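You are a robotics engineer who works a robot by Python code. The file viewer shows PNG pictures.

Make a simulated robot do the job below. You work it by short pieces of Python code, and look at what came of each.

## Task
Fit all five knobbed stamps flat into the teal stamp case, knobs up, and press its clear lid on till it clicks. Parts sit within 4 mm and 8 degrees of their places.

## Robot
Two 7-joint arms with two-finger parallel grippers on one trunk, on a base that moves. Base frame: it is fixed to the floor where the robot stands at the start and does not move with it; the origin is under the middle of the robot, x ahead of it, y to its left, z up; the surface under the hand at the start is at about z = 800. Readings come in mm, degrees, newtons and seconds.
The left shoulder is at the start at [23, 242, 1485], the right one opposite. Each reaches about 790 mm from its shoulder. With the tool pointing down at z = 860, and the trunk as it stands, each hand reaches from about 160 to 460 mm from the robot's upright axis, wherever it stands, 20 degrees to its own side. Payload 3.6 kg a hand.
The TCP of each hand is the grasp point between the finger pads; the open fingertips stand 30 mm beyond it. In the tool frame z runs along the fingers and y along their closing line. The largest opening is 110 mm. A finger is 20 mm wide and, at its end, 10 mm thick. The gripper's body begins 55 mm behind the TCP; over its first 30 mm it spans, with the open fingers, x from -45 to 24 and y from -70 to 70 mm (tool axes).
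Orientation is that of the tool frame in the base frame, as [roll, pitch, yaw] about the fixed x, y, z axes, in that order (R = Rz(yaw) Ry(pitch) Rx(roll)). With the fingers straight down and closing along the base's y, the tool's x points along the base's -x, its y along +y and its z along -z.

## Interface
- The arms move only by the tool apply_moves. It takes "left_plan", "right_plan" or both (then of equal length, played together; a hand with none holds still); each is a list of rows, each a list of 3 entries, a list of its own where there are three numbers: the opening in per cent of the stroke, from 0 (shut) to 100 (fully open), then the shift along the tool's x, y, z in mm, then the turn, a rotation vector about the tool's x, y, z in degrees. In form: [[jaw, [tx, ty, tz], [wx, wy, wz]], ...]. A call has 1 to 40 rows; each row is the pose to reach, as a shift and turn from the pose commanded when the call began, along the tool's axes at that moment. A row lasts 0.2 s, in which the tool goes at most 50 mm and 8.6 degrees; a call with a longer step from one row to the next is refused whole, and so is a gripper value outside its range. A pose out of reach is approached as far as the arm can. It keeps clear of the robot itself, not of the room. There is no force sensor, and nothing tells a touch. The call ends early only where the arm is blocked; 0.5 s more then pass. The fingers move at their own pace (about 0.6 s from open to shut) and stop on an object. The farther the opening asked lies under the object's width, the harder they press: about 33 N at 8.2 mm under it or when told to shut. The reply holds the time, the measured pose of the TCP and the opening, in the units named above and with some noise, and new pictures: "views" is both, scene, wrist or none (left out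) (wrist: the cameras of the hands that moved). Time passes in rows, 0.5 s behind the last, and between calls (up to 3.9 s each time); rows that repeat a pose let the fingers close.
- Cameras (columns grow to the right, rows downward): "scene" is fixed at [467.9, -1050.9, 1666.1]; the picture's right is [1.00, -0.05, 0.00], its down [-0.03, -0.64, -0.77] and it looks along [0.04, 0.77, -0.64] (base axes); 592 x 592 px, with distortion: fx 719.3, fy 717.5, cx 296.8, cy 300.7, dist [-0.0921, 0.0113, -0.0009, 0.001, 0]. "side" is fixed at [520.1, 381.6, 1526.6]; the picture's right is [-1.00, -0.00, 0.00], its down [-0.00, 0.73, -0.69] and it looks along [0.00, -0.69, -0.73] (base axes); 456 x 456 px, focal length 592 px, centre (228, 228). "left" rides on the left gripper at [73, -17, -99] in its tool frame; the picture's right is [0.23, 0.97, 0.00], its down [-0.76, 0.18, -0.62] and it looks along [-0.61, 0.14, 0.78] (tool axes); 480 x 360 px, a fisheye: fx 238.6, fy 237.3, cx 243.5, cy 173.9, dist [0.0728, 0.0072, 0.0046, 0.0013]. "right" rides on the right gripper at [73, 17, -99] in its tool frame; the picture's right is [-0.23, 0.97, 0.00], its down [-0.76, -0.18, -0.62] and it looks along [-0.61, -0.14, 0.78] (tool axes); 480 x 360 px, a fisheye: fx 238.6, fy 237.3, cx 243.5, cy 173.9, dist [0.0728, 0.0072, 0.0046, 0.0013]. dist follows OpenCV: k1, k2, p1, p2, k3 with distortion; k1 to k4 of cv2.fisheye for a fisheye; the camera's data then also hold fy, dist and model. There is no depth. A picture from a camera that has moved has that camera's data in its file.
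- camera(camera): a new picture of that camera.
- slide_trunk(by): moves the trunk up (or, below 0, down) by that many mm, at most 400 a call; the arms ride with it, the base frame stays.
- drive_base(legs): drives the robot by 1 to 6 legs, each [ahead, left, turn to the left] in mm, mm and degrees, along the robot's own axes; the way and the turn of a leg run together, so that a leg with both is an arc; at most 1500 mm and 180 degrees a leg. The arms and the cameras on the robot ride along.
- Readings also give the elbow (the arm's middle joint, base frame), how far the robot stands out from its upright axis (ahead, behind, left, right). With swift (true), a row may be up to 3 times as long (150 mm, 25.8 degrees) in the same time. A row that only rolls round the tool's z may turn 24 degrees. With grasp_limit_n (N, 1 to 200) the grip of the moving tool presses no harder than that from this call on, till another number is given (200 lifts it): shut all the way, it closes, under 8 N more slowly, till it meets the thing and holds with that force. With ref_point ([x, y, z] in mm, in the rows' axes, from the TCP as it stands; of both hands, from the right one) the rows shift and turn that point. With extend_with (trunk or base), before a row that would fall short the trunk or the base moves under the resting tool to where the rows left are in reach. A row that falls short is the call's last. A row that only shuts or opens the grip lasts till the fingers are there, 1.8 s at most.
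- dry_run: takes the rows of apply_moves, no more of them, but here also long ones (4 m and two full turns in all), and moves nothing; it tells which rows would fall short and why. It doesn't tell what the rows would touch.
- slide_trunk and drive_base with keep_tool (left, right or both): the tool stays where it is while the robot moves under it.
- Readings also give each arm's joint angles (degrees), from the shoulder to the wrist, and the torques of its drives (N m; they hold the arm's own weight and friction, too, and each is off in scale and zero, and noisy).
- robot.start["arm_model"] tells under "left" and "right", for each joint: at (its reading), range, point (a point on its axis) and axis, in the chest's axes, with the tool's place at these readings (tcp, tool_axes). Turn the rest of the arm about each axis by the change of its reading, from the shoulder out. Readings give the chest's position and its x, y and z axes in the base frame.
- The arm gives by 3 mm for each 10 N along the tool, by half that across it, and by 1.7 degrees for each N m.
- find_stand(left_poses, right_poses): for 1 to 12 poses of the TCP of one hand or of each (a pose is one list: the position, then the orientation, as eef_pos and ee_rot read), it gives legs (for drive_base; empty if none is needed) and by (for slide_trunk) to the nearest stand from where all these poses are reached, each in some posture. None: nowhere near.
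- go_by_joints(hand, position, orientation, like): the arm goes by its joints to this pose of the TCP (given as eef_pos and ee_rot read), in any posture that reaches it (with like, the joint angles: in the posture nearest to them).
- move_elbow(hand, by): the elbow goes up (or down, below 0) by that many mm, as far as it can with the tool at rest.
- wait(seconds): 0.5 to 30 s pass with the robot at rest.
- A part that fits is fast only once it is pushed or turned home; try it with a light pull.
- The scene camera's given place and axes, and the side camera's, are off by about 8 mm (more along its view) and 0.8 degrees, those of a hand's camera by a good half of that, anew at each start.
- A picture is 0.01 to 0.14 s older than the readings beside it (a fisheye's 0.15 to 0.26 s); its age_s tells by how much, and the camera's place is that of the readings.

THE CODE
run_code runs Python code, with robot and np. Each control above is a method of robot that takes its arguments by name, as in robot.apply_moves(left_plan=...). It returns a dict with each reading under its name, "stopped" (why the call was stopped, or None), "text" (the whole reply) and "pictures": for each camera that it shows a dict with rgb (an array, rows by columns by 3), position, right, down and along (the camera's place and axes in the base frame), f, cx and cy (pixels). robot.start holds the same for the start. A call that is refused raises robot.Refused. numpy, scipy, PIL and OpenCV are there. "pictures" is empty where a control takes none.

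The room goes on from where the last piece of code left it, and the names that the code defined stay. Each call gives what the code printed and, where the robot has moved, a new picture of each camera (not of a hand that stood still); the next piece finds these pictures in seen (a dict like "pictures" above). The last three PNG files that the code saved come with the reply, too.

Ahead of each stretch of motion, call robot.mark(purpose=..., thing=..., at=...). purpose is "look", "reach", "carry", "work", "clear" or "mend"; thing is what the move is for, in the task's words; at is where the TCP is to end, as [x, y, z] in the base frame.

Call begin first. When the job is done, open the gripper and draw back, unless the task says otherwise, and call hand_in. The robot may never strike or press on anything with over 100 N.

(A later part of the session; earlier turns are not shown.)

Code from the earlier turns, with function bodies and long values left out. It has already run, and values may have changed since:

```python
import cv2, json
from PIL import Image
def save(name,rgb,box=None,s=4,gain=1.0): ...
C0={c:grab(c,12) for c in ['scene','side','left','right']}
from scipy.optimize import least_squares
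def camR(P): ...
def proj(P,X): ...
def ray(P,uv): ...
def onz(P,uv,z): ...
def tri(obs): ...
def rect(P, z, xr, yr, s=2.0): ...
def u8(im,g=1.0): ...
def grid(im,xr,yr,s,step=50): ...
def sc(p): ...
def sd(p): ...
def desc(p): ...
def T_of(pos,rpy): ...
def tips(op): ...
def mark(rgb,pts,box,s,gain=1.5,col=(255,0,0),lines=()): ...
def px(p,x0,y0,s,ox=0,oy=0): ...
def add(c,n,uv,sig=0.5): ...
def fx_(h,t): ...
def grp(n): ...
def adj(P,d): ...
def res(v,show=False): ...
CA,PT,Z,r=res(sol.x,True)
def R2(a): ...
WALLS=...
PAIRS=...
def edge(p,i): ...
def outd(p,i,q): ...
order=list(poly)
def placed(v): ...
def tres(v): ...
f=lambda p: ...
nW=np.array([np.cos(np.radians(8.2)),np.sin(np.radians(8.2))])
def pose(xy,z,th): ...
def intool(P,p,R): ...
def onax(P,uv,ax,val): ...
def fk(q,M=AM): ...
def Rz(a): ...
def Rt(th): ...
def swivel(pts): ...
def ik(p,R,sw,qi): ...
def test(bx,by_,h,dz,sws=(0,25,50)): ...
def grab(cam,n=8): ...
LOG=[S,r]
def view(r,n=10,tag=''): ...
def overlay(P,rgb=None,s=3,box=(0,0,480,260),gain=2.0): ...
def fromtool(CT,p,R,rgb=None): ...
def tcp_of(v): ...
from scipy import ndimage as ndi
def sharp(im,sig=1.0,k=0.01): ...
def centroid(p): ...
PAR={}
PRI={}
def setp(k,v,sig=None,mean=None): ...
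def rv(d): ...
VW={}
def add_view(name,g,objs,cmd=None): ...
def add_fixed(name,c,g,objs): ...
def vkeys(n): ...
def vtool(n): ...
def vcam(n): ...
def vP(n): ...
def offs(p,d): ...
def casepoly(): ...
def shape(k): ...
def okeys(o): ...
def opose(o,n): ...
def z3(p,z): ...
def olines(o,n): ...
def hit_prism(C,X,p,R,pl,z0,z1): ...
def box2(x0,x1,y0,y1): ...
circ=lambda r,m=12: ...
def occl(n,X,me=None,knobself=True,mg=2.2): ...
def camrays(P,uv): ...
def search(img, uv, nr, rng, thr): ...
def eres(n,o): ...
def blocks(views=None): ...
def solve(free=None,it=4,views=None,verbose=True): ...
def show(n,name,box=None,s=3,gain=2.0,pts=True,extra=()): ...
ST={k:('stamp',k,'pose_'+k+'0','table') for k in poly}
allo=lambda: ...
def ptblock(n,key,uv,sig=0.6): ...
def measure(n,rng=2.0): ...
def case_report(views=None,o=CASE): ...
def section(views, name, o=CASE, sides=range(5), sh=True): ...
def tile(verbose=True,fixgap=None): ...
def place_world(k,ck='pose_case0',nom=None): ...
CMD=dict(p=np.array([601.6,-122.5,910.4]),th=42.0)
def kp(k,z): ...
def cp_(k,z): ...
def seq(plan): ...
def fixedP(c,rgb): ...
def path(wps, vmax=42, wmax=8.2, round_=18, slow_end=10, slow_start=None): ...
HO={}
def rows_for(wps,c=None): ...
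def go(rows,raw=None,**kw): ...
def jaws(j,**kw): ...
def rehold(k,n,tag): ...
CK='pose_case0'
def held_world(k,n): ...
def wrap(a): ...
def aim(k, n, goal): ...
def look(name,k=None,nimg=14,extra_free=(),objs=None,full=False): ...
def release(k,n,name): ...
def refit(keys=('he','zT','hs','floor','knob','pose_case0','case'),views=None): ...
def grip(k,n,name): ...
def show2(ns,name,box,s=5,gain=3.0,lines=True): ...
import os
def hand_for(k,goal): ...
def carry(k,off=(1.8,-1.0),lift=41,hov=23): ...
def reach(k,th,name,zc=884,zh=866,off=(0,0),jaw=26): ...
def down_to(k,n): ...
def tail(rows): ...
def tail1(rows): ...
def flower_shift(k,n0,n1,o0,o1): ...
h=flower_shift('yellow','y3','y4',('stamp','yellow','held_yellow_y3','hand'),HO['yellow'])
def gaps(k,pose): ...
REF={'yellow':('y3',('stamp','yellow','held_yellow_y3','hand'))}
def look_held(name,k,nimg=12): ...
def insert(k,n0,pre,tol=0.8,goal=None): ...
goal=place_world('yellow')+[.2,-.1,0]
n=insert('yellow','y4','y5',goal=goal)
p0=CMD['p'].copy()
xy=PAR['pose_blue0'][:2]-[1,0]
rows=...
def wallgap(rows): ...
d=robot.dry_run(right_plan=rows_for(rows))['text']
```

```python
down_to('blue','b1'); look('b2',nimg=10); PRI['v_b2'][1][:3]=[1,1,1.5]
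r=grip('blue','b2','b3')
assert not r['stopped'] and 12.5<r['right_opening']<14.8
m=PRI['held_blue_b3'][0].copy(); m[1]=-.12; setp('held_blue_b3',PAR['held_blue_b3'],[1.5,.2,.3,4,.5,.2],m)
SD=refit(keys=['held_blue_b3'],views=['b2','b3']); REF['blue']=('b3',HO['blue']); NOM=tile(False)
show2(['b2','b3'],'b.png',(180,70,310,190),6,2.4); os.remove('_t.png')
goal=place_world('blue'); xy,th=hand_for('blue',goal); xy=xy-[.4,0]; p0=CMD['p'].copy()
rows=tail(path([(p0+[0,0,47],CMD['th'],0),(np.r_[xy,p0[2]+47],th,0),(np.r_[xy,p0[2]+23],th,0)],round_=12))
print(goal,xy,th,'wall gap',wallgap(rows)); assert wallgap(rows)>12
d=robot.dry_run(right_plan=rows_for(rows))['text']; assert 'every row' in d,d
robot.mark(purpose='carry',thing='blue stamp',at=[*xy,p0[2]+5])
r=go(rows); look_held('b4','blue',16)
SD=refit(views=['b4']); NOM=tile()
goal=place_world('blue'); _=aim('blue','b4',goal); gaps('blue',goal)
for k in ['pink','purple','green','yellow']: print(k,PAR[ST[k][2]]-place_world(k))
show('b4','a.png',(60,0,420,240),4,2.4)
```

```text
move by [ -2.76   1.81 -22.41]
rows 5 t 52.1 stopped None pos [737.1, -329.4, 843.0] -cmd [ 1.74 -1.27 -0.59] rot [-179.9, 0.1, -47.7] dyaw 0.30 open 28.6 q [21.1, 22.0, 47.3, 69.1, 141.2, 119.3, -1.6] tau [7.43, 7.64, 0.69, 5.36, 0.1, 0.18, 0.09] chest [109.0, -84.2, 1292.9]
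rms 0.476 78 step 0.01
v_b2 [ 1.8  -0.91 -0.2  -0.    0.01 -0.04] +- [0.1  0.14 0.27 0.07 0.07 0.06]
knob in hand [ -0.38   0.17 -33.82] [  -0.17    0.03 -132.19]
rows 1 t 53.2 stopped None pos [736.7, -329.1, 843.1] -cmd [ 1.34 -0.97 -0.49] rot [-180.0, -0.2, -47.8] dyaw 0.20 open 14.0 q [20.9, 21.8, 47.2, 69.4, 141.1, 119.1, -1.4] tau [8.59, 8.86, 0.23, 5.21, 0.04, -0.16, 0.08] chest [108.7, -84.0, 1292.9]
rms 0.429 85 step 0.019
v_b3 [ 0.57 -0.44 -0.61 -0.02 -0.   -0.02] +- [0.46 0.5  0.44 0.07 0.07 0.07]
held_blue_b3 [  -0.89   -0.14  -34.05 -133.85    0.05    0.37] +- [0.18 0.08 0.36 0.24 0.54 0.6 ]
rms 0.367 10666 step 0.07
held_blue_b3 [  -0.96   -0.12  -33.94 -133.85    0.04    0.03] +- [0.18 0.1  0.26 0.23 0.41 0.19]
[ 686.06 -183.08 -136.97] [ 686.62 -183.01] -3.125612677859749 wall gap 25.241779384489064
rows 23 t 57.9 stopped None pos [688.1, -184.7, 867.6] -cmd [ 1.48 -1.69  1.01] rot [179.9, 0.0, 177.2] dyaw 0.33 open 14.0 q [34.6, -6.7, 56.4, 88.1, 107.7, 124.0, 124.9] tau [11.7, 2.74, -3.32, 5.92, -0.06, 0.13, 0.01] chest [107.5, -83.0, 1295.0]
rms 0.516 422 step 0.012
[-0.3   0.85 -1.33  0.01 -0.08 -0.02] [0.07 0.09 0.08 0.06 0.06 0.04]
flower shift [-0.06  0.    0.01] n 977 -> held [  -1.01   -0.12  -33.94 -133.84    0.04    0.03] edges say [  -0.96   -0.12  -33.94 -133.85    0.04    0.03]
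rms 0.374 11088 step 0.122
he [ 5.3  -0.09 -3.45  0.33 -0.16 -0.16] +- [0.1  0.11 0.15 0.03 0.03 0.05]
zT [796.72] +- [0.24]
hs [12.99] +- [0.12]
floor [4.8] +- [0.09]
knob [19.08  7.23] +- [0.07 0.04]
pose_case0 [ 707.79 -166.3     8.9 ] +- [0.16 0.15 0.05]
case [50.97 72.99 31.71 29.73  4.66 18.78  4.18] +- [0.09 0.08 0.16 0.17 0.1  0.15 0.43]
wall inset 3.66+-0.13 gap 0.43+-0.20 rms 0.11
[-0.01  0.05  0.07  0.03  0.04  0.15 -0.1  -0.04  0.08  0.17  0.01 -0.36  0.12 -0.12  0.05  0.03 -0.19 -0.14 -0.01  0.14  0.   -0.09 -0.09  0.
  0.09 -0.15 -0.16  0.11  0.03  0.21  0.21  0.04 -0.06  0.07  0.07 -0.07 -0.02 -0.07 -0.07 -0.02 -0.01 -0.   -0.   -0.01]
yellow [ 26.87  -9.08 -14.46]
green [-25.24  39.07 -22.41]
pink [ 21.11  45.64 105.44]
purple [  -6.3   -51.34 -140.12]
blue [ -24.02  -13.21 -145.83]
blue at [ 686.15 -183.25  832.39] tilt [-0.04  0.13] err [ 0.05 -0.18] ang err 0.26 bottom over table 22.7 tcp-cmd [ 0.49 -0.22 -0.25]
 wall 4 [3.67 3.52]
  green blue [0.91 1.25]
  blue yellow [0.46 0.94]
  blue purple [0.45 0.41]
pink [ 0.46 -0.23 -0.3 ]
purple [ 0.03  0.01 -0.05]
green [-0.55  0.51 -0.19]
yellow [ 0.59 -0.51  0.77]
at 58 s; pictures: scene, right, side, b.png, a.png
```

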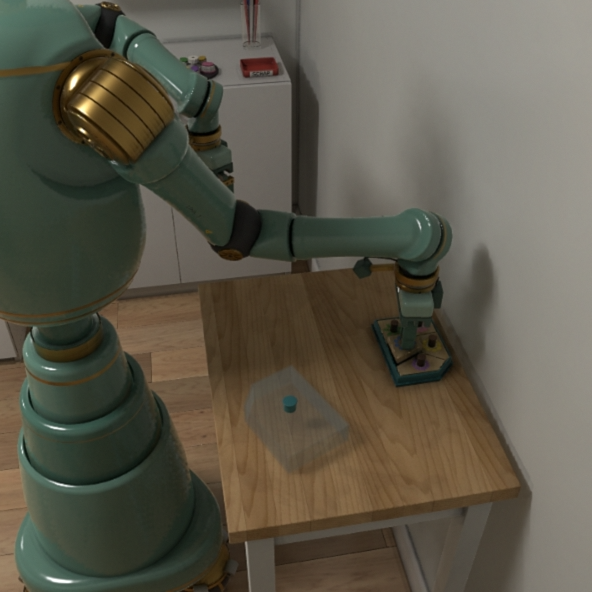

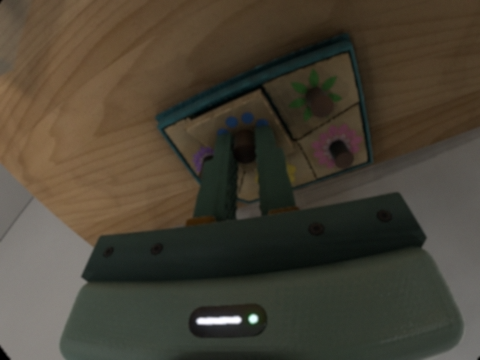

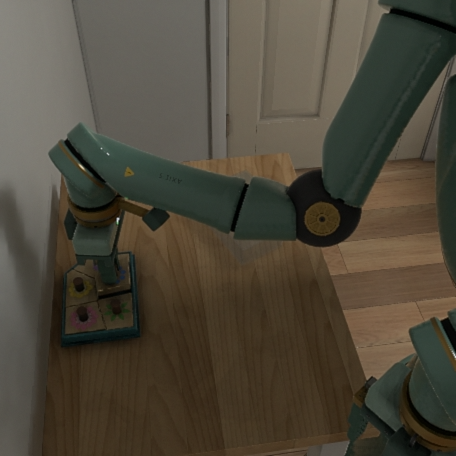

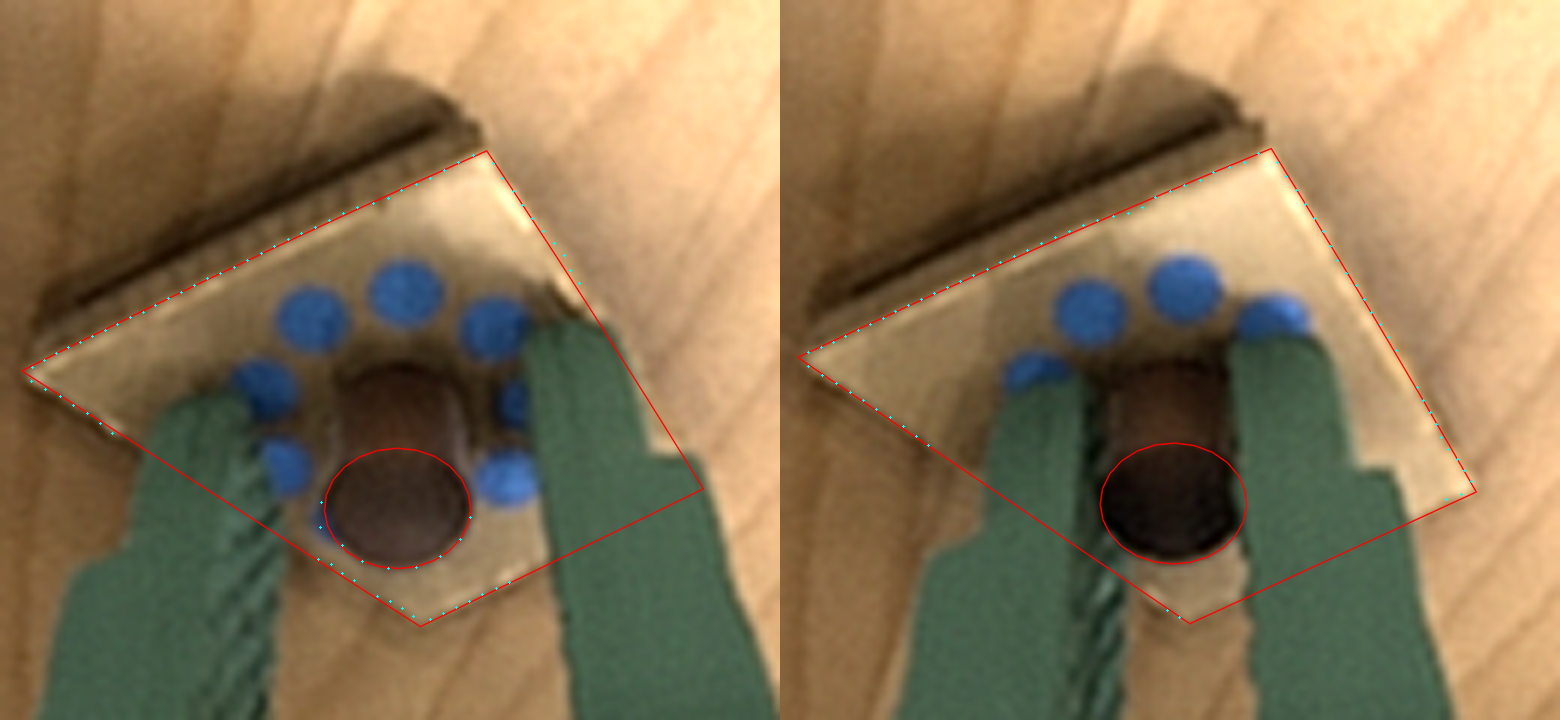

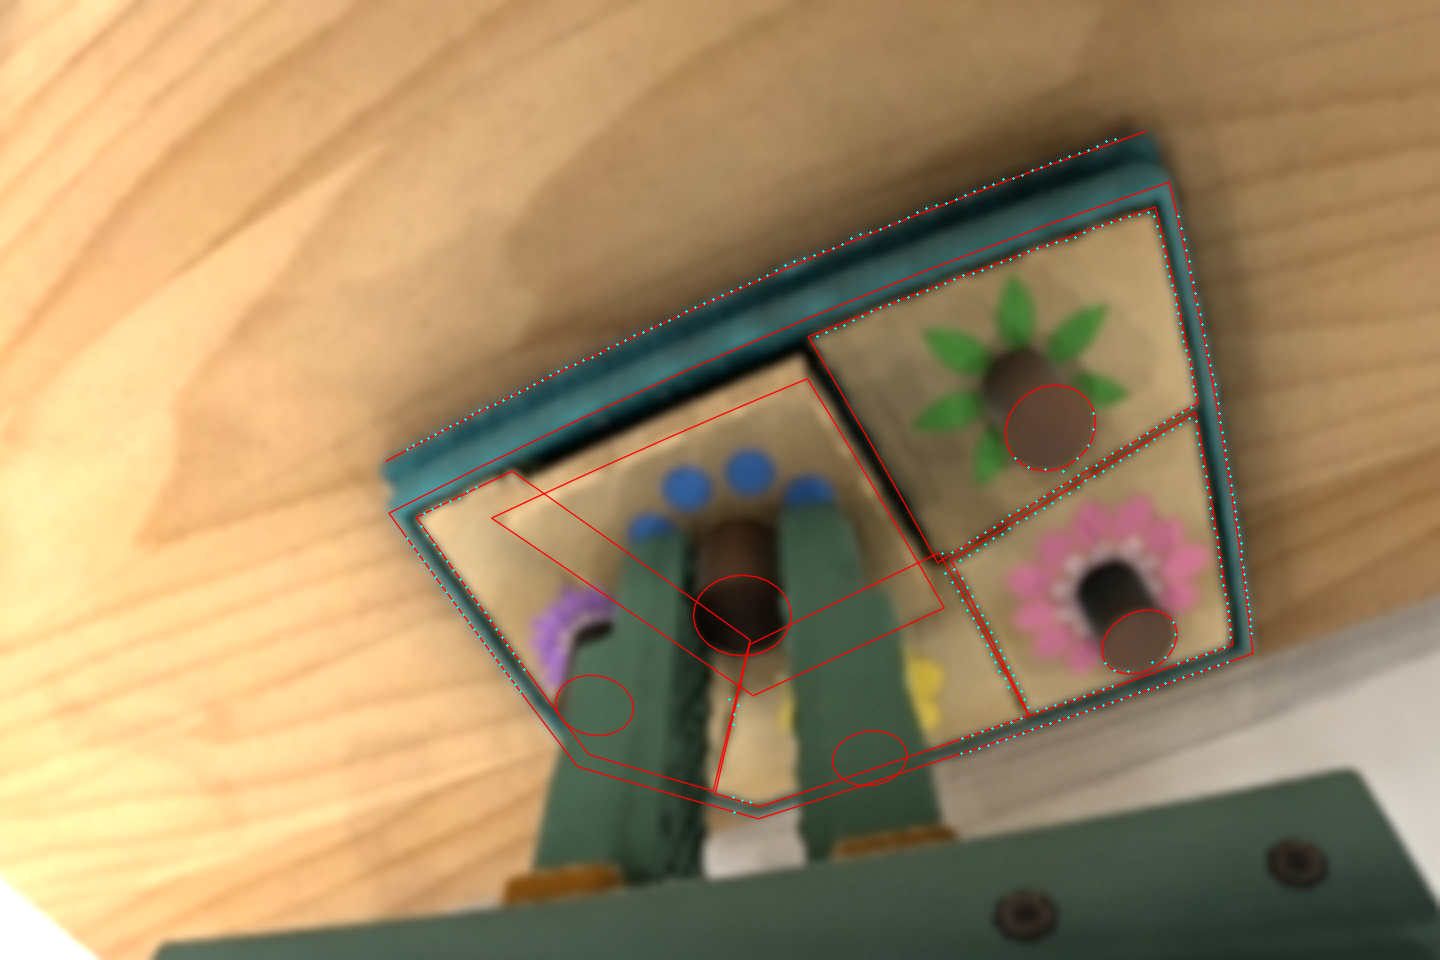

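```python
goal=place_world('blue')+[0,.3,0]
n=insert('blue','b4','b5',goal=goal); case_report([n])
show(n,'a.png',(60,0,420,240),4,2.4)
```

```text
blue at [ 686.15 -183.25  832.39] tilt [-0.04  0.13] err [ 0.05 -0.48] ang err 0.26 bottom over table 22.7 tcp-cmd [ 0.49 -0.22 -0.25]
rows 3 t 58.6 stopped None pos [686.9, -181.9, 859.5] -cmd [ 0.33  0.64 -0.9 ] rot [179.9, 0.1, 176.6] dyaw -0.01 open 14.0 q [34.5, -6.8, 56.7, 87.1, 108.8, 122.1, 126.8] tau [11.71, 2.8, -3.17, 6.09, 0.02, -0.01, 0.02] chest [107.5, -82.9, 1294.9]
rms 0.491 427 step 0.002
[ 0.3   0.21  0.71 -0.01 -0.05  0.01] [0.06 0.09 0.07 0.06 0.06 0.04]
flower shift [-0.07  0.01  0.  ] n 979 -> held [  -1.04   -0.12  -33.95 -133.84    0.05    0.03] edges say [  -1.01   -0.12  -33.94 -133.84    0.04    0.03]
blue at [ 686.38 -181.99  826.5 ] tilt [0.03 0.17] err [0.29 0.79] ang err -0.28 bottom over table 16.8 tcp-cmd [0.75 0.58 0.05]
not true; holding here
b5a {0: -0.05, 1: 0.22, 2: -0.04, 3: 0.2, 14: 0.13}
at 59 s; pictures: scene, right, side, a.png
```

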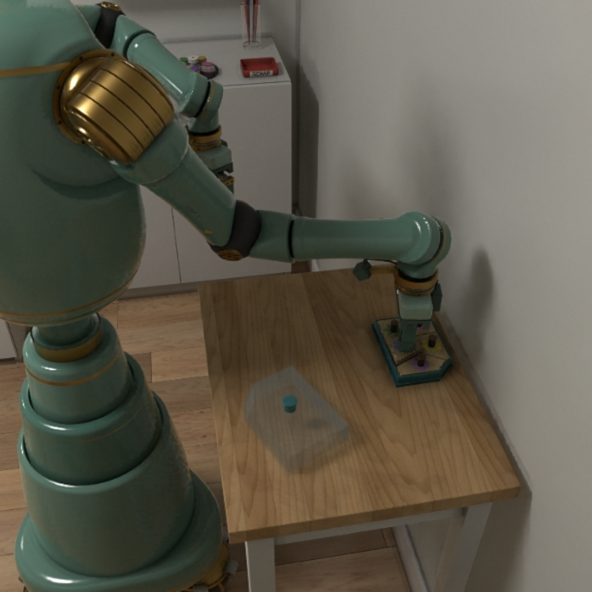

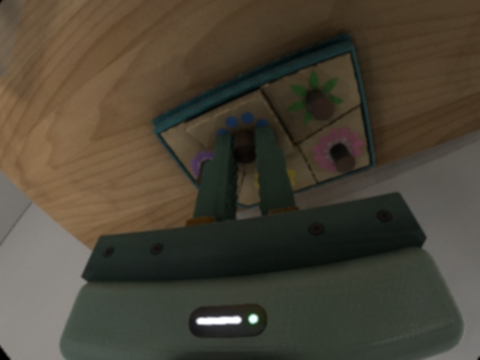

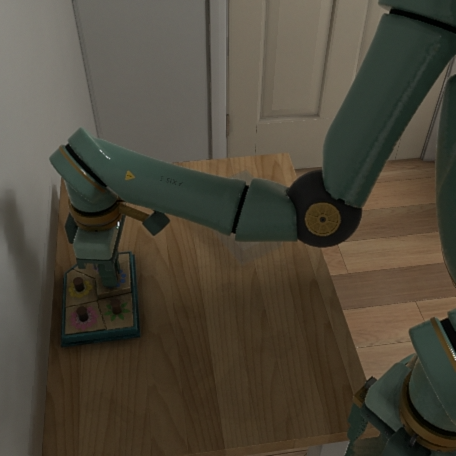

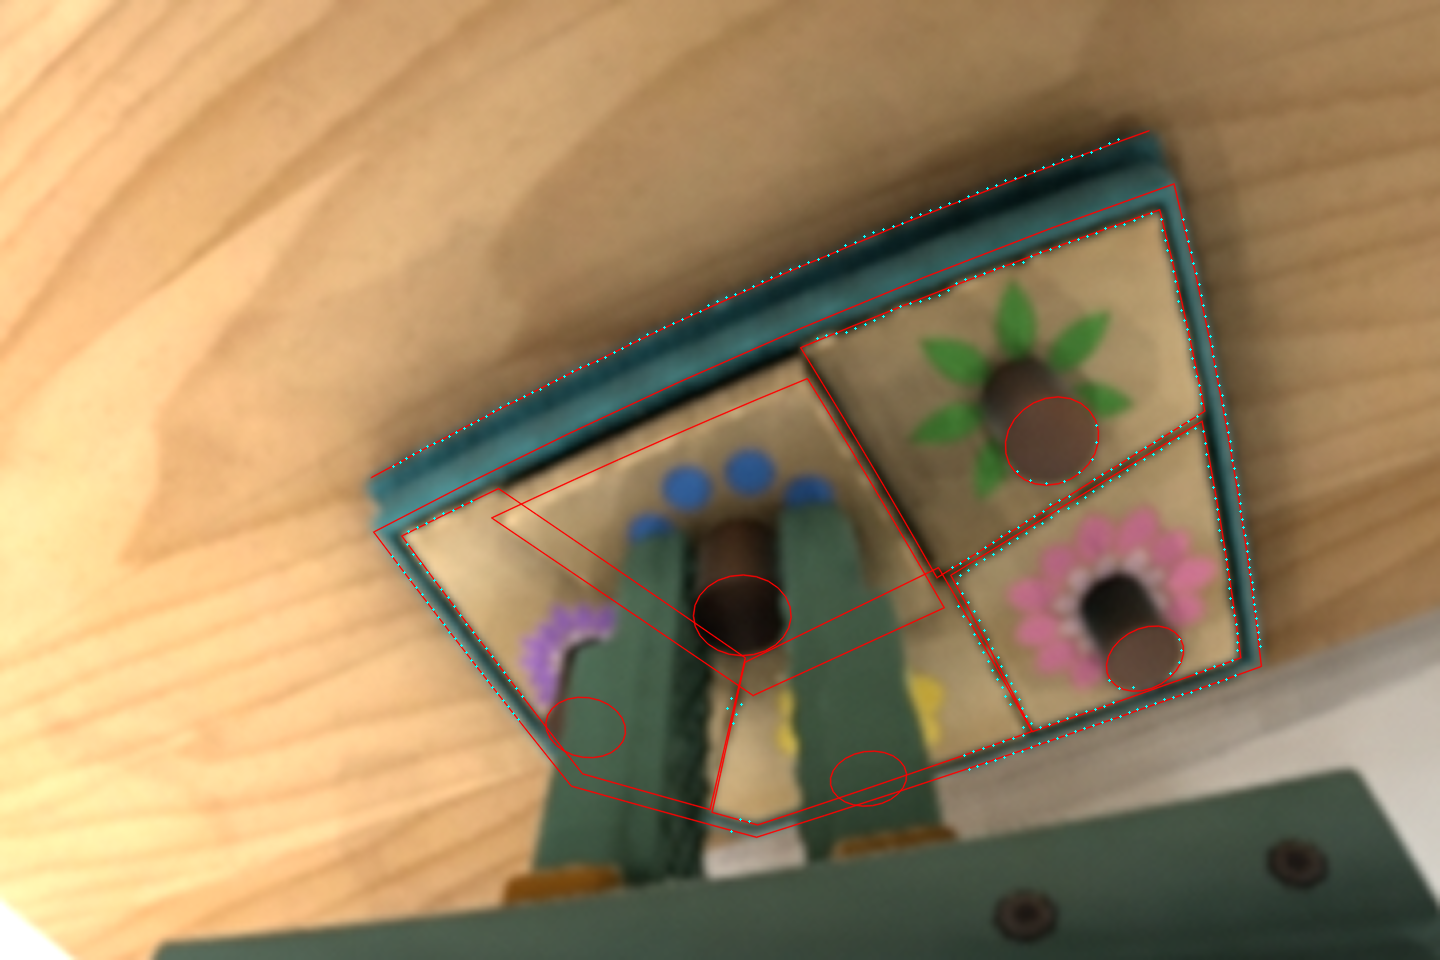

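```python
xy,th,z0=aim('blue','b5a',goal); xy=CMD['p'][:2]+.8*(xy-CMD['p'][:2]); th=CMD['th']+.6*(th-CMD['th'])
rows=[(0,np.r_[xy,CMD['p'][2]-2],th),(0,np.r_[xy,CMD['p'][2]-5.5],th),(0,np.r_[xy,z0+7.5],th),(0,np.r_[xy,z0+5.5],th),(0,np.r_[xy,z0+5.3],th)]
r=go(rows); look_held('b5b','blue'); _=aim('blue','b5b',goal)
show('b5b','a.png',(60,0,420,240),4,2.4,pts=False)
```

```text
blue at [ 686.38 -181.99  826.5 ] tilt [0.03 0.17] err [0.29 0.79] ang err -0.28 bottom over table 16.8 tcp-cmd [0.75 0.58 0.05]
rows 5 t 59.7 stopped None pos [687.1, -183.1, 847.2] -cmd [ 0.76  0.06 -1.72] rot [179.9, 0.0, 176.6] dyaw -0.18 open 14.0 q [34.2, -6.6, 57.4, 85.2, 110.9, 119.1, 128.8] tau [11.49, 3.79, -2.83, 5.07, -0.17, -0.16, 0.07] chest [107.5, -82.9, 1295.0]
rms 0.474 434 step 0.026
[-0.45  0.85  1.53 -0.   -0.05  0.04] [0.05 0.07 0.07 0.06 0.05 0.04]
flower shift [-0.06  0.01  0.03] n 979 -> held [  -1.03   -0.11  -33.95 -133.82    0.05    0.03] edges say [  -1.04   -0.12  -33.95 -133.84    0.05    0.03]
blue at [ 685.59 -182.29  815.53] tilt [-0.06  0.09] err [-0.5   0.48] ang err -0.24 bottom over table 5.8 tcp-cmd [0.25 0.89 0.57]
at 60 s; pictures: scene, right, side, a.png
```

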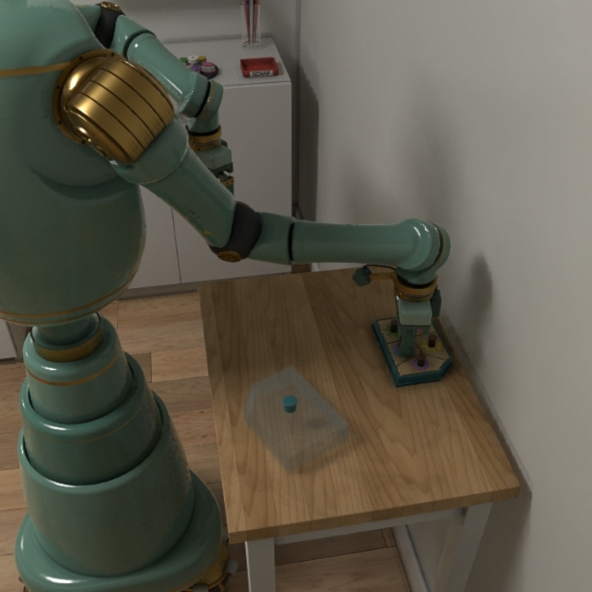

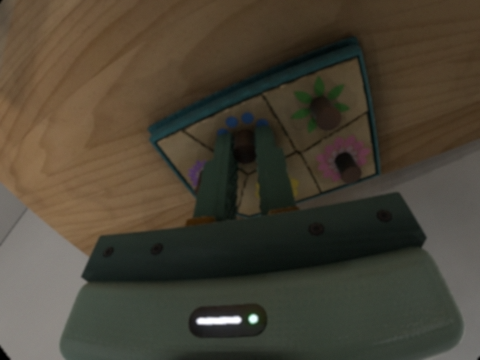

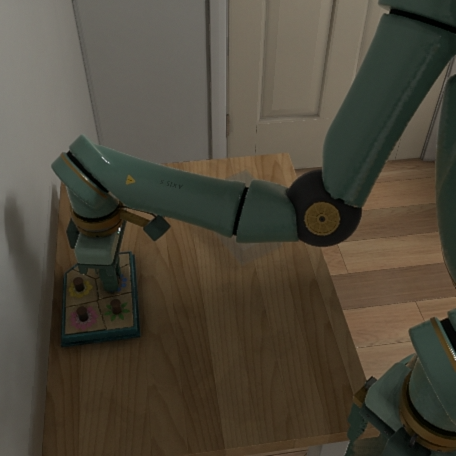

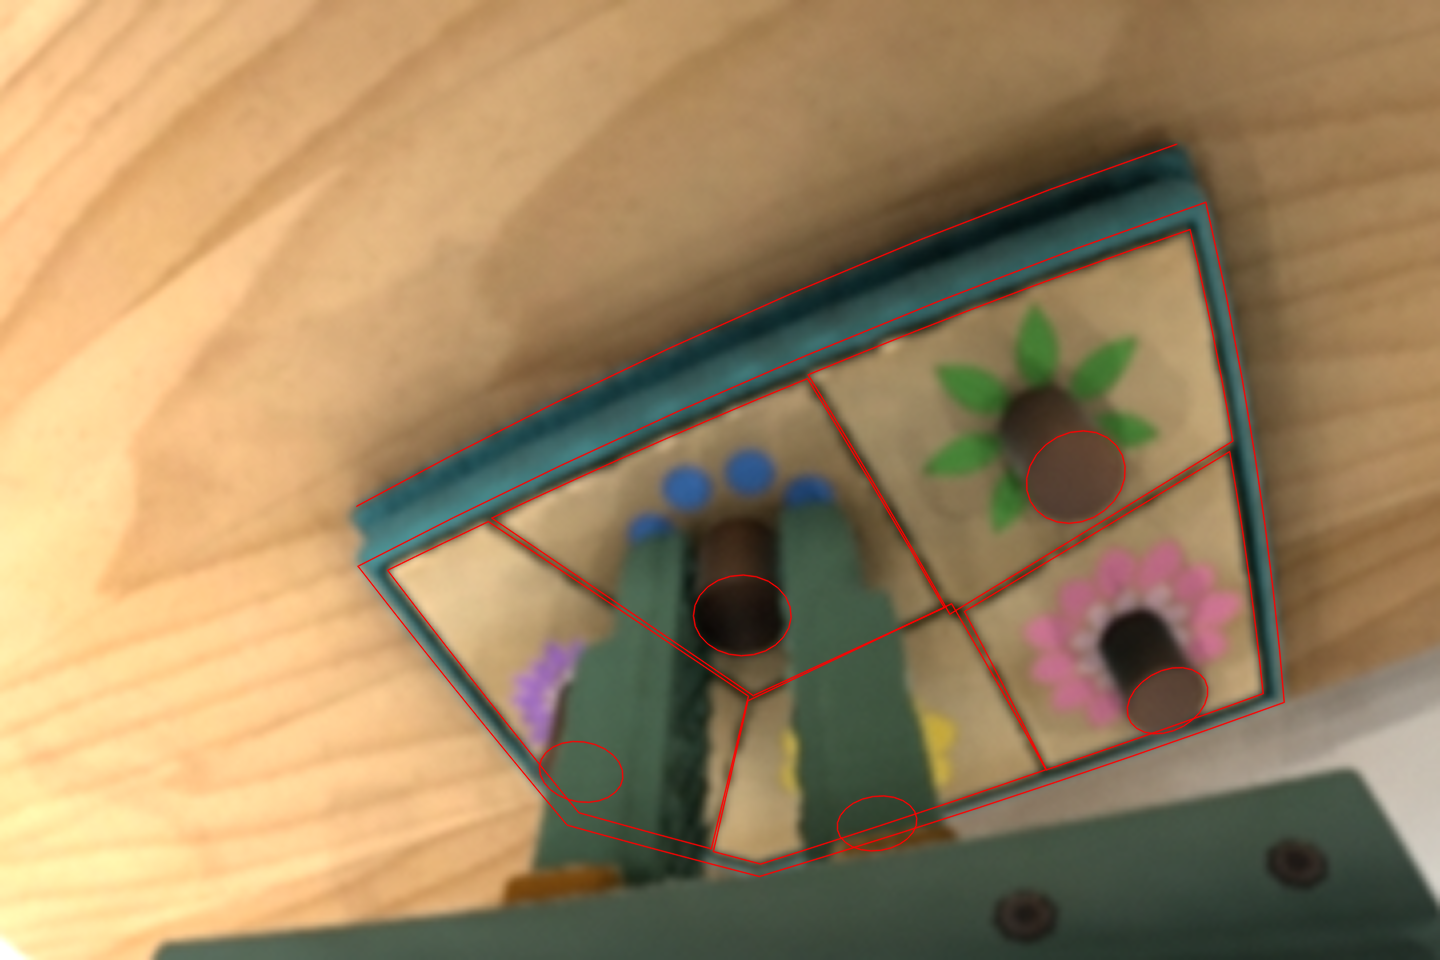

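```python
release('blue','b5b','b6')
for k in order: print(k,PAR[ST[k][2]]-place_world(k))
save('a.png',sharp(VW['b6']['rgb'],1,.01),(130,20,400,230),5,2.6)
def stretch(im,lo=1,hi=99.5):
    a,b=np.percentile(im,[lo,hi]); return (np.asarray(im,float)-a)/(b-a)*255
save('b.png',stretch(C0['side']['rgb'][160:275,180:300]),None,9,1)
save('c.png',stretch(C0['scene']['rgb'][355:480,235:360]),None,9,1)
```

```text
rows 1 t 60.3 stopped None pos [687.9, -182.6, 849.4] -cmd [1.56 0.56 0.48] rot [-180.0, 0.0, 176.6] dyaw -0.18 open 28.9 q [34.1, -6.7, 57.4, 85.3, 110.8, 119.1, 128.9] tau [11.39, 2.84, -3.07, 5.49, -0.05, 0.04, 0.03] chest [107.4, -82.9, 1295.0]
rms 0.519 492 step 0.009
v_b6 [-0.6   1.14 -0.82  0.02 -0.08  0.04] +- [0.05 0.07 0.07 0.05 0.05 0.03]
pose_blue1 [ 685.69 -182.66 -136.76] +- [0.07 0.12 0.18]
blue released: before [ 685.59 -182.29  815.53] [  -0.06    0.09 -137.17] goal [ 686.1  -183.07 -136.93]
yellow [ 0.59 -0.51  0.77]
green [-0.55  0.51 -0.19]
pink [ 0.46 -0.23 -0.3 ]
purple [ 0.03  0.01 -0.05]
blue [-0.41  0.41  0.17]
at 60 s; pictures: scene, right, side, a.png, b.png, c.png
```

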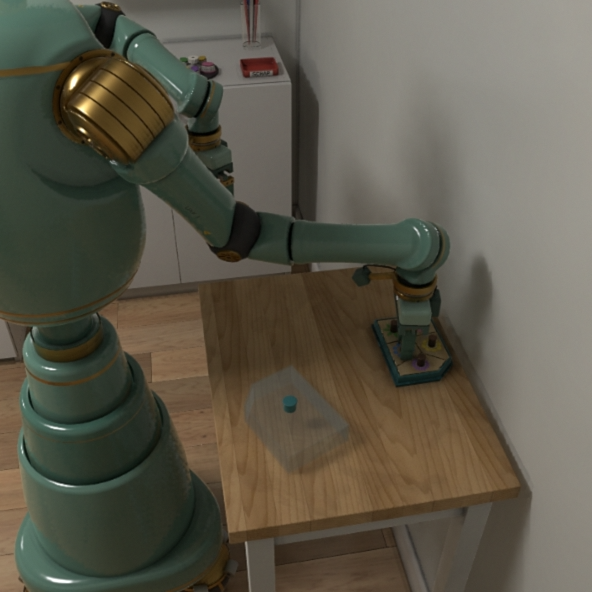

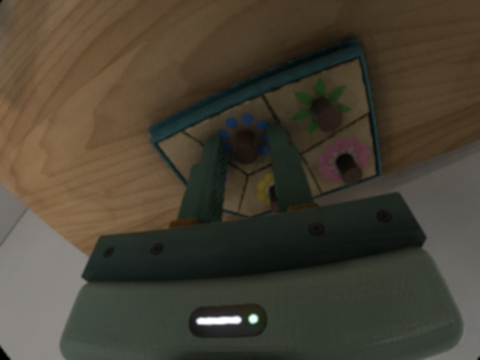

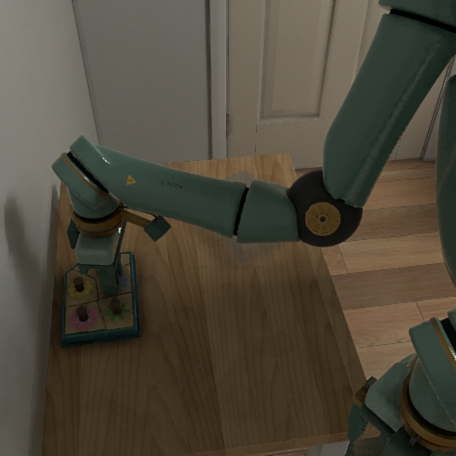

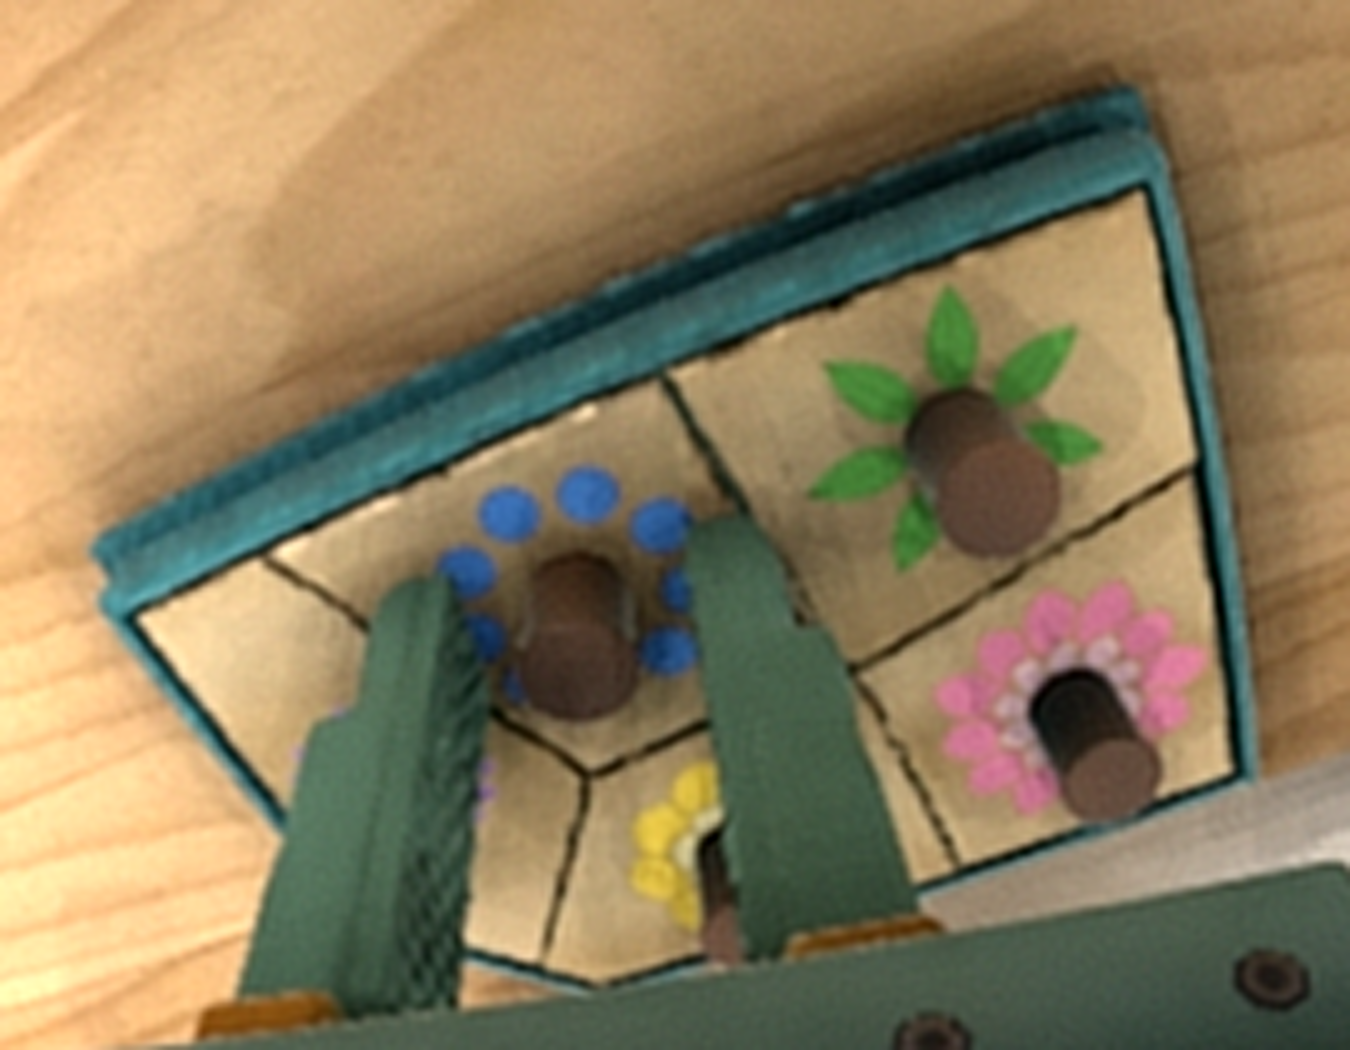

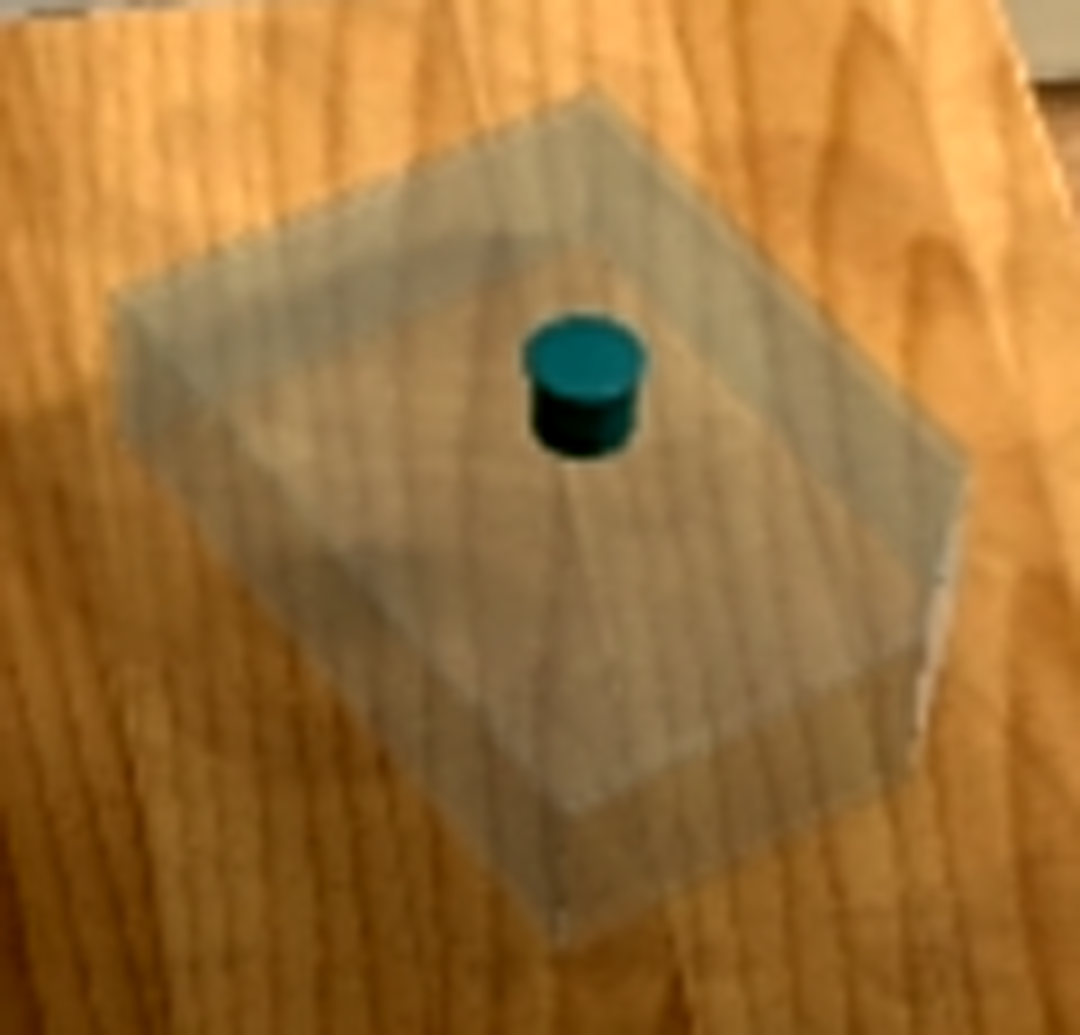

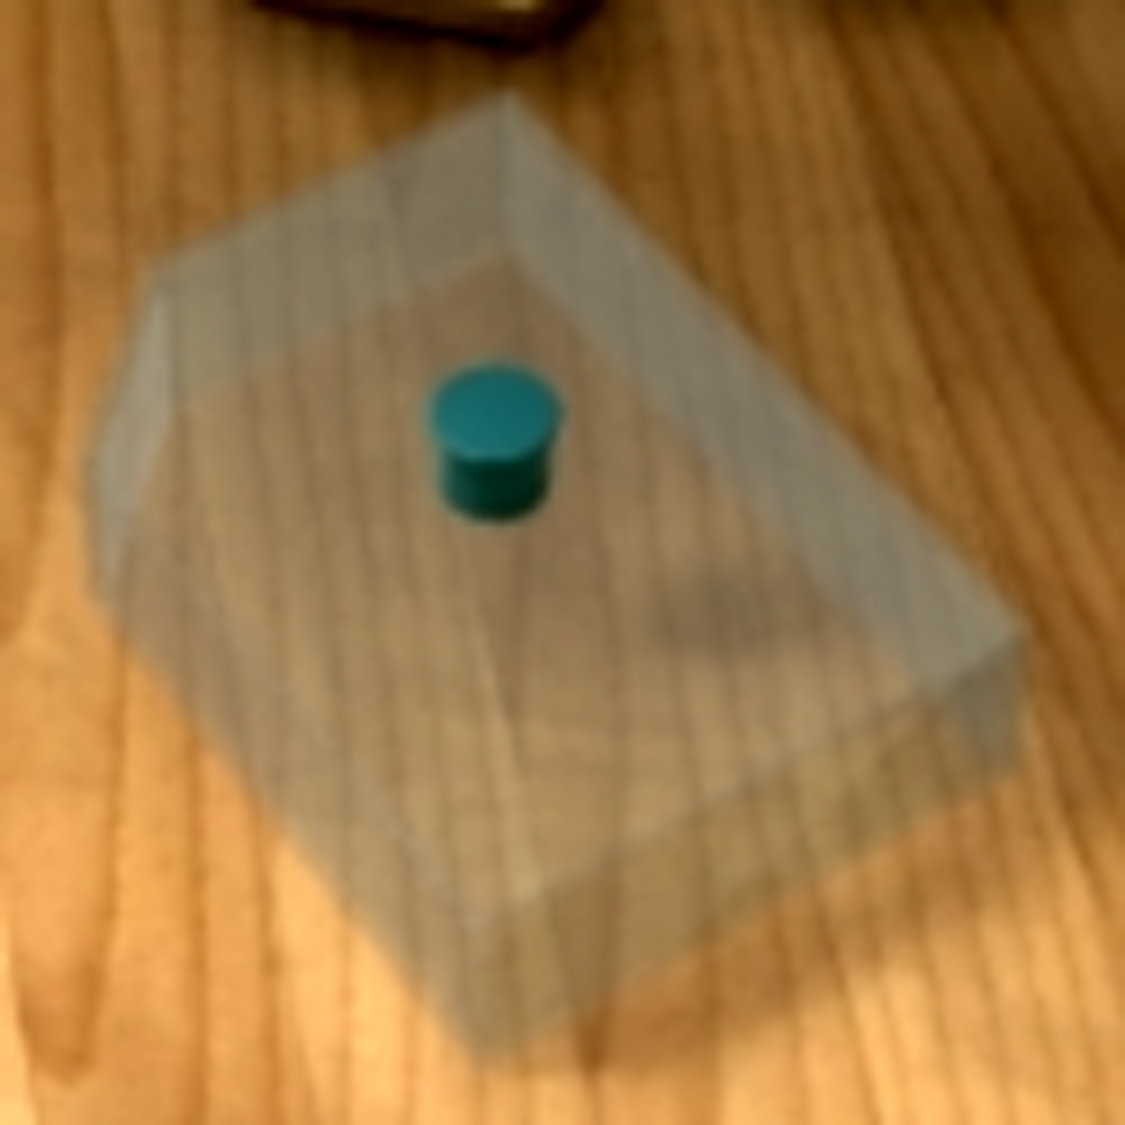

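```python
setp('lid',[4.0,37,0,0,20,11],[2,4,4,4,4,2])   # offset over the wall, height, knob x,y, knob height, head radius
lc=(PT['lid0'][:2]+PT['lid3'][:2])/2
setp('pose_lid0',np.r_[lc+[1.5,0],-148.5],[10,10,5])
LID=('lid','lid','pose_lid0','table')
_okeys,_olines,_eres,_measure=okeys,olines,eres,measure
def okeys(o): return ['lid','case',o[2],'zT'] if o[0]=='lid' else _okeys(o)
def olines(o,n):
    if o[0]!='lid': return _olines(o,n)
    p=offs(casepoly(),PAR['lid'][0]); Ls=[z3(p,PAR['lid'][1]),z3(p,0)]
    return np.vstack(Ls),np.vstack([np.roll(L,-1,0) for L in Ls])
def eres(n,o):
    if o[0]!='lid': return _eres(n,o)
    m=VW[n]['M'][o]; C,Rc=vcam(n); p,R=opose(o,n); c=R.T@(C-p); d=m['d']@Rc@R; A,B=olines(o,n); f=VW[n]['P']['f']
    N=np.cross(A-c,B-c); N/=np.linalg.norm(N,axis=1)[:,None]; r=f*np.sum(N[m['i']]*d,1); k=m['i']<0
    if k.any():
        L=PAR['lid']; t=(L[1]+L[4]-c[2])/d[k,2]; X=c+d[k]*t[:,None]; r[k]=(np.hypot(X[:,0]-L[2],X[:,1]-L[3])-L[5])*f/t*np.abs(d[k,2])**.5
    return r
def measure_lid(n,o,rng=2.,thr=1.0):
    w=VW[n]; P=vP(n); C=P['position']; rgb=w['rgb']; H,Wd=rgb.shape[:2]; p,R=opose(o,n); A,B=olines(o,n); Aw=A@R.T+p; Bw=B@R.T+p; c=R.T@(C-p); out=[]
    grey=100*rgb[...,2]/(rgb[...,0]+rgb[...,1]+rgb[...,2]+3)*3; chroma=rgb[...,0]-.5*(rgb[...,1]+rgb[...,2])
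    inb=lambda uv:(uv[:,0]>5)&(uv[:,0]<Wd-5)&(uv[:,1]>5)&(uv[:,1]<H-5)
    for j in range(5):
        e=B[j]-A[j]; L=np.linalg.norm(e); nn=np.array([e[1],-e[0],0])/L
        i=j+5*int(np.argmax([((A[j+5*m]-c)@nn)/(c[2]-A[j+5*m][2]) for m in range(2)]))
        if ('lid',j) in w.get('skip',()): continue
        lp=np.linalg.norm(np.diff(proj(P,np.array([Aw[i],Bw[i]])),axis=0))
        if lp>700: continue
        mar=2.5/lp+4/L
        if mar>.45: continue
        s=np.linspace(mar,1-mar,max(2,int(lp/2.5)))[:,None]; X=Aw[i]*(1-s)+Bw[i]*s; uv=proj(P,X)
        tg=proj(P,X+(Bw[i]-Aw[i])/L*.5)-uv; tg/=np.linalg.norm(tg,axis=1)[:,None]; nr=np.c_[-tg[:,1],tg[:,0]]
        nr*=np.sign(np.sum((proj(P,X+R@nn)-uv)*nr,1))[:,None]
        vis=inb(uv)&(((X-C)@camR(P)[2])>0)&~occl(n,X,o)
        q,ok,b=search(grey,uv,nr,rng,thr); ok&=vis
        if ok.any(): out.append(np.c_[np.full(ok.sum(),i),q[ok],b[ok]*2])
    L=PAR['lid']; a=np.arange(24)*np.pi/12; d=np.c_[np.cos(a),np.sin(a),np.zeros(24)]; X=(d*L[5]+[L[2],L[3],L[1]+L[4]])@R.T+p
    vd=X-C; fa=-np.sum((d@R.T)*vd,1)/vd[:,2]; uv=proj(P,X); nr=proj(P,X+d@R.T*.3)-uv; nr/=np.linalg.norm(nr,axis=1)[:,None]
    vis=(fa>-0.03)&inb(uv)&~occl(n,X,o)&(vd@camR(P)[2]>0); q,ok,b=search(-chroma,uv,nr,rng,2.); ok&=vis
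    if ok.any(): out.append(np.c_[np.full(ok.sum(),-1),q[ok],b[ok]])
    w['M'].pop(o,None)
    if out:
        m=np.vstack(out); w['M'][o]=dict(i=m[:,0].astype(int),uv=m[:,1:3],g=m[:,3],d=camrays(P,m[:,1:3]))
def measure(n,rng=2.):
    w=VW[n]; keep=w['objs']; w['objs']=[o for o in keep if o[0]!='lid']; _measure(n,rng); w['objs']=keep
    for o in keep:
        if o[0]=='lid' and o not in w.get('skip',()): measure_lid(n,o,rng)
LV=['scene0','side0','h0','pk1c','pu1','pu3','y1','y3']
for n in LV: VW[n]['objs']=VW[n]['objs']+[LID]
for rng in (4,3,2,1.5):
    for n in LV: measure_lid(n,LID,rng)
    SD=solve(free=['lid','pose_lid0'],views=LV,it=3)
for k in ['lid','pose_lid0']: print(k,PAR[k],SD[k])
case_report(LV,LID)
def lidlines(n,o):
    p,R=opose(o,n); A,B=olines(o,n); P=vP(n); L=PAR['lid']; c=circ(L[5],24)+L[2:4]
    return [proj(P,np.linspace(A[i],B[i],10)@R.T+p) for i in range(10)]+[proj(P,z3(np.vstack([c,c[:1]]),L[1]+L[4])@R.T+p)]
def showlid(n,o,box,s,gain,name=None):
    im=mark(VW[n]['rgb'],[],box,s,gain,lines=lidlines(n,o))
    if o in VW[n]['M']:
        for q in VW[n]['M'][o]['uv']: cv2.circle(im,(int(round((q[0]-box[0]+.5)*s-.5)),int(round((q[1]-box[1]+.5)*s-.5))),1,(0,255,255),-1)
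    if name: Image.fromarray(im).save(name)
    return im
Image.fromarray(np.hstack([showlid('scene0',LID,(235,355,360,480),4,1.6),showlid('side0',LID,(180,155,305,280),4,1.6),showlid('h0',LID,(215,60,340,185),4,1.6)])).save('a.png')
print(centroid(casepoly()))
```

```text
rms 0.497 533 step 0.27
rms 0.488 676 step 0.066
rms 0.486 677 step 0.009
rms 0.484 675 step 0.001
lid [ 4.06 38.93  0.45  0.35 16.95 10.38] [0.06 0.12 0.23 0.22 0.51 0.32]
pose_lid0 [ 486.86 -325.3  -147.47] [0.05 0.08 0.06]
scene0 {-1: 0.12, 0: -0.12, 1: 0.06, 4: 0.01, 7: -0.12, 8: -0.01}
side0 {-1: -0.06, 2: -0.54, 3: -0.43, 5: -0.79, 6: 0.24, 9: 0.09}
h0 {-1: -0.06, 3: 0.08, 4: 0.02, 5: -0.4, 6: -0.17, 7: 0.16}
pk1c {3: -0.32, 5: -0.33, 9: 0.05}
pu1 {0: -0.2, 1: 0.47, 9: 0.1}
pu3 {0: 0.05, 1: 0.39, 9: 0.81}
y1 {4: -0.24, 5: 0.6}
y3 {4: 0.53, 5: -0.53}
[-1.32  2.06]
at 60 s; pictures: a.png
```

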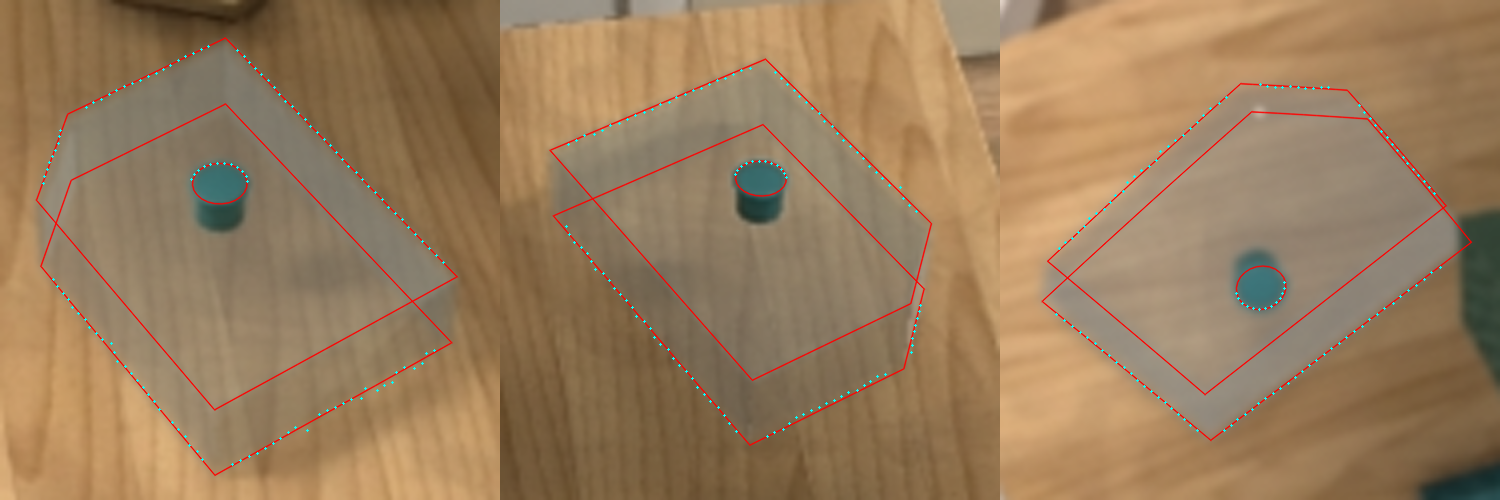

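```python
def lidknob(o,n):
    p,R=opose(o,n); L=PAR['lid']; return p+R@[L[2],L[3],L[1]]
kx=lidknob(LID,'h0'); print(kx); p0=CMD['p'].copy(); thl=-20; xy=kx[:2]-[.5,0]
rows=tail(path([(np.r_[p0[:2],886],CMD['th'],26),(np.r_[.5*(p0[:2]+xy),902],-11,31),(np.r_[xy,903],thl,33),(np.r_[xy,889],thl,33)],round_=14))
tst=rows+[(33,np.r_[xy,867],thl),(0,np.r_[xy,915],thl),(0,np.array([600,-245,915.]),thl+78),(0,np.array([707,-166,915.]),thl+156.4),(0,np.array([707,-166,858.]),thl+156.4)]
d=robot.dry_run(right_plan=rows_for(tst))['text']; print(d,wallgap(tst)); assert 'every row' in d,d
robot.mark(purpose='reach',thing='clear lid',at=[*xy,867])
r=go(rows)
g=view(r,16,'l1'); add_view('l1',g,allo()+[LID]); PRI['v_l1'][1][:3]=[1,1,1]; LV.append('l1')
for rng in (4,2,1.5):
    measure('l1',rng); SD=solve(free=['v_l1'],views=['l1'],it=3)
SD=solve(free=['v_l1','lid','pose_lid0'],views=LV,it=3)
for k in ['v_l1','lid','pose_lid0']: print(k,PAR[k],SD[k])
case_report(['l1'],LID); print(lidknob(LID,'l1')-vtool('l1')[0])
showlid('l1',LID,(60,0,420,240),4,2.0,'a.png')
F4={c:grab(c,6) for c in ['scene','side']}
save('b.png',F4['scene']['rgb'],(360,300,470,400),9,2.0)
```

```text
[ 486.67 -325.84  835.64]
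every row is in reach 26.255237630486704
rows 12 t 62.5 stopped None pos [569.2, -270.6, 901.3] -cmd [83.03 55.24 12.3 ] rot [179.8, -0.1, 167.2] dyaw 7.20 open 35.8 q [10.7, -8.4, 53.6, 120.3, 97.3, 160.7, 104.9] tau [6.59, 3.84, -0.97, 5.69, -0.03, 0.04, -0.02] chest [107.2, -83.1, 1294.6]
rms 0.564 427 step 0.111
rms 0.562 427 step 0.025
rms 0.563 428 step 0.005
rms 0.511 1103 step 0.027
v_l1 [-0.67  1.76 -0.13  0.03 -0.08 -0.04] [0.12 0.15 0.1  0.05 0.06 0.03]
lid [ 4.09 38.91  0.59  0.5  16.56 10.82] [0.06 0.12 0.14 0.17 0.36 0.17]
pose_lid0 [ 486.87 -325.3  -147.51] [0.05 0.07 0.05]
l1 {-1: 0.11, 2: 0.0, 3: 0.03, 9: 0.02}
[-81.35 -57.9  -64.9 ]
at 62 s; pictures: scene, right, side, a.png, b.png
```

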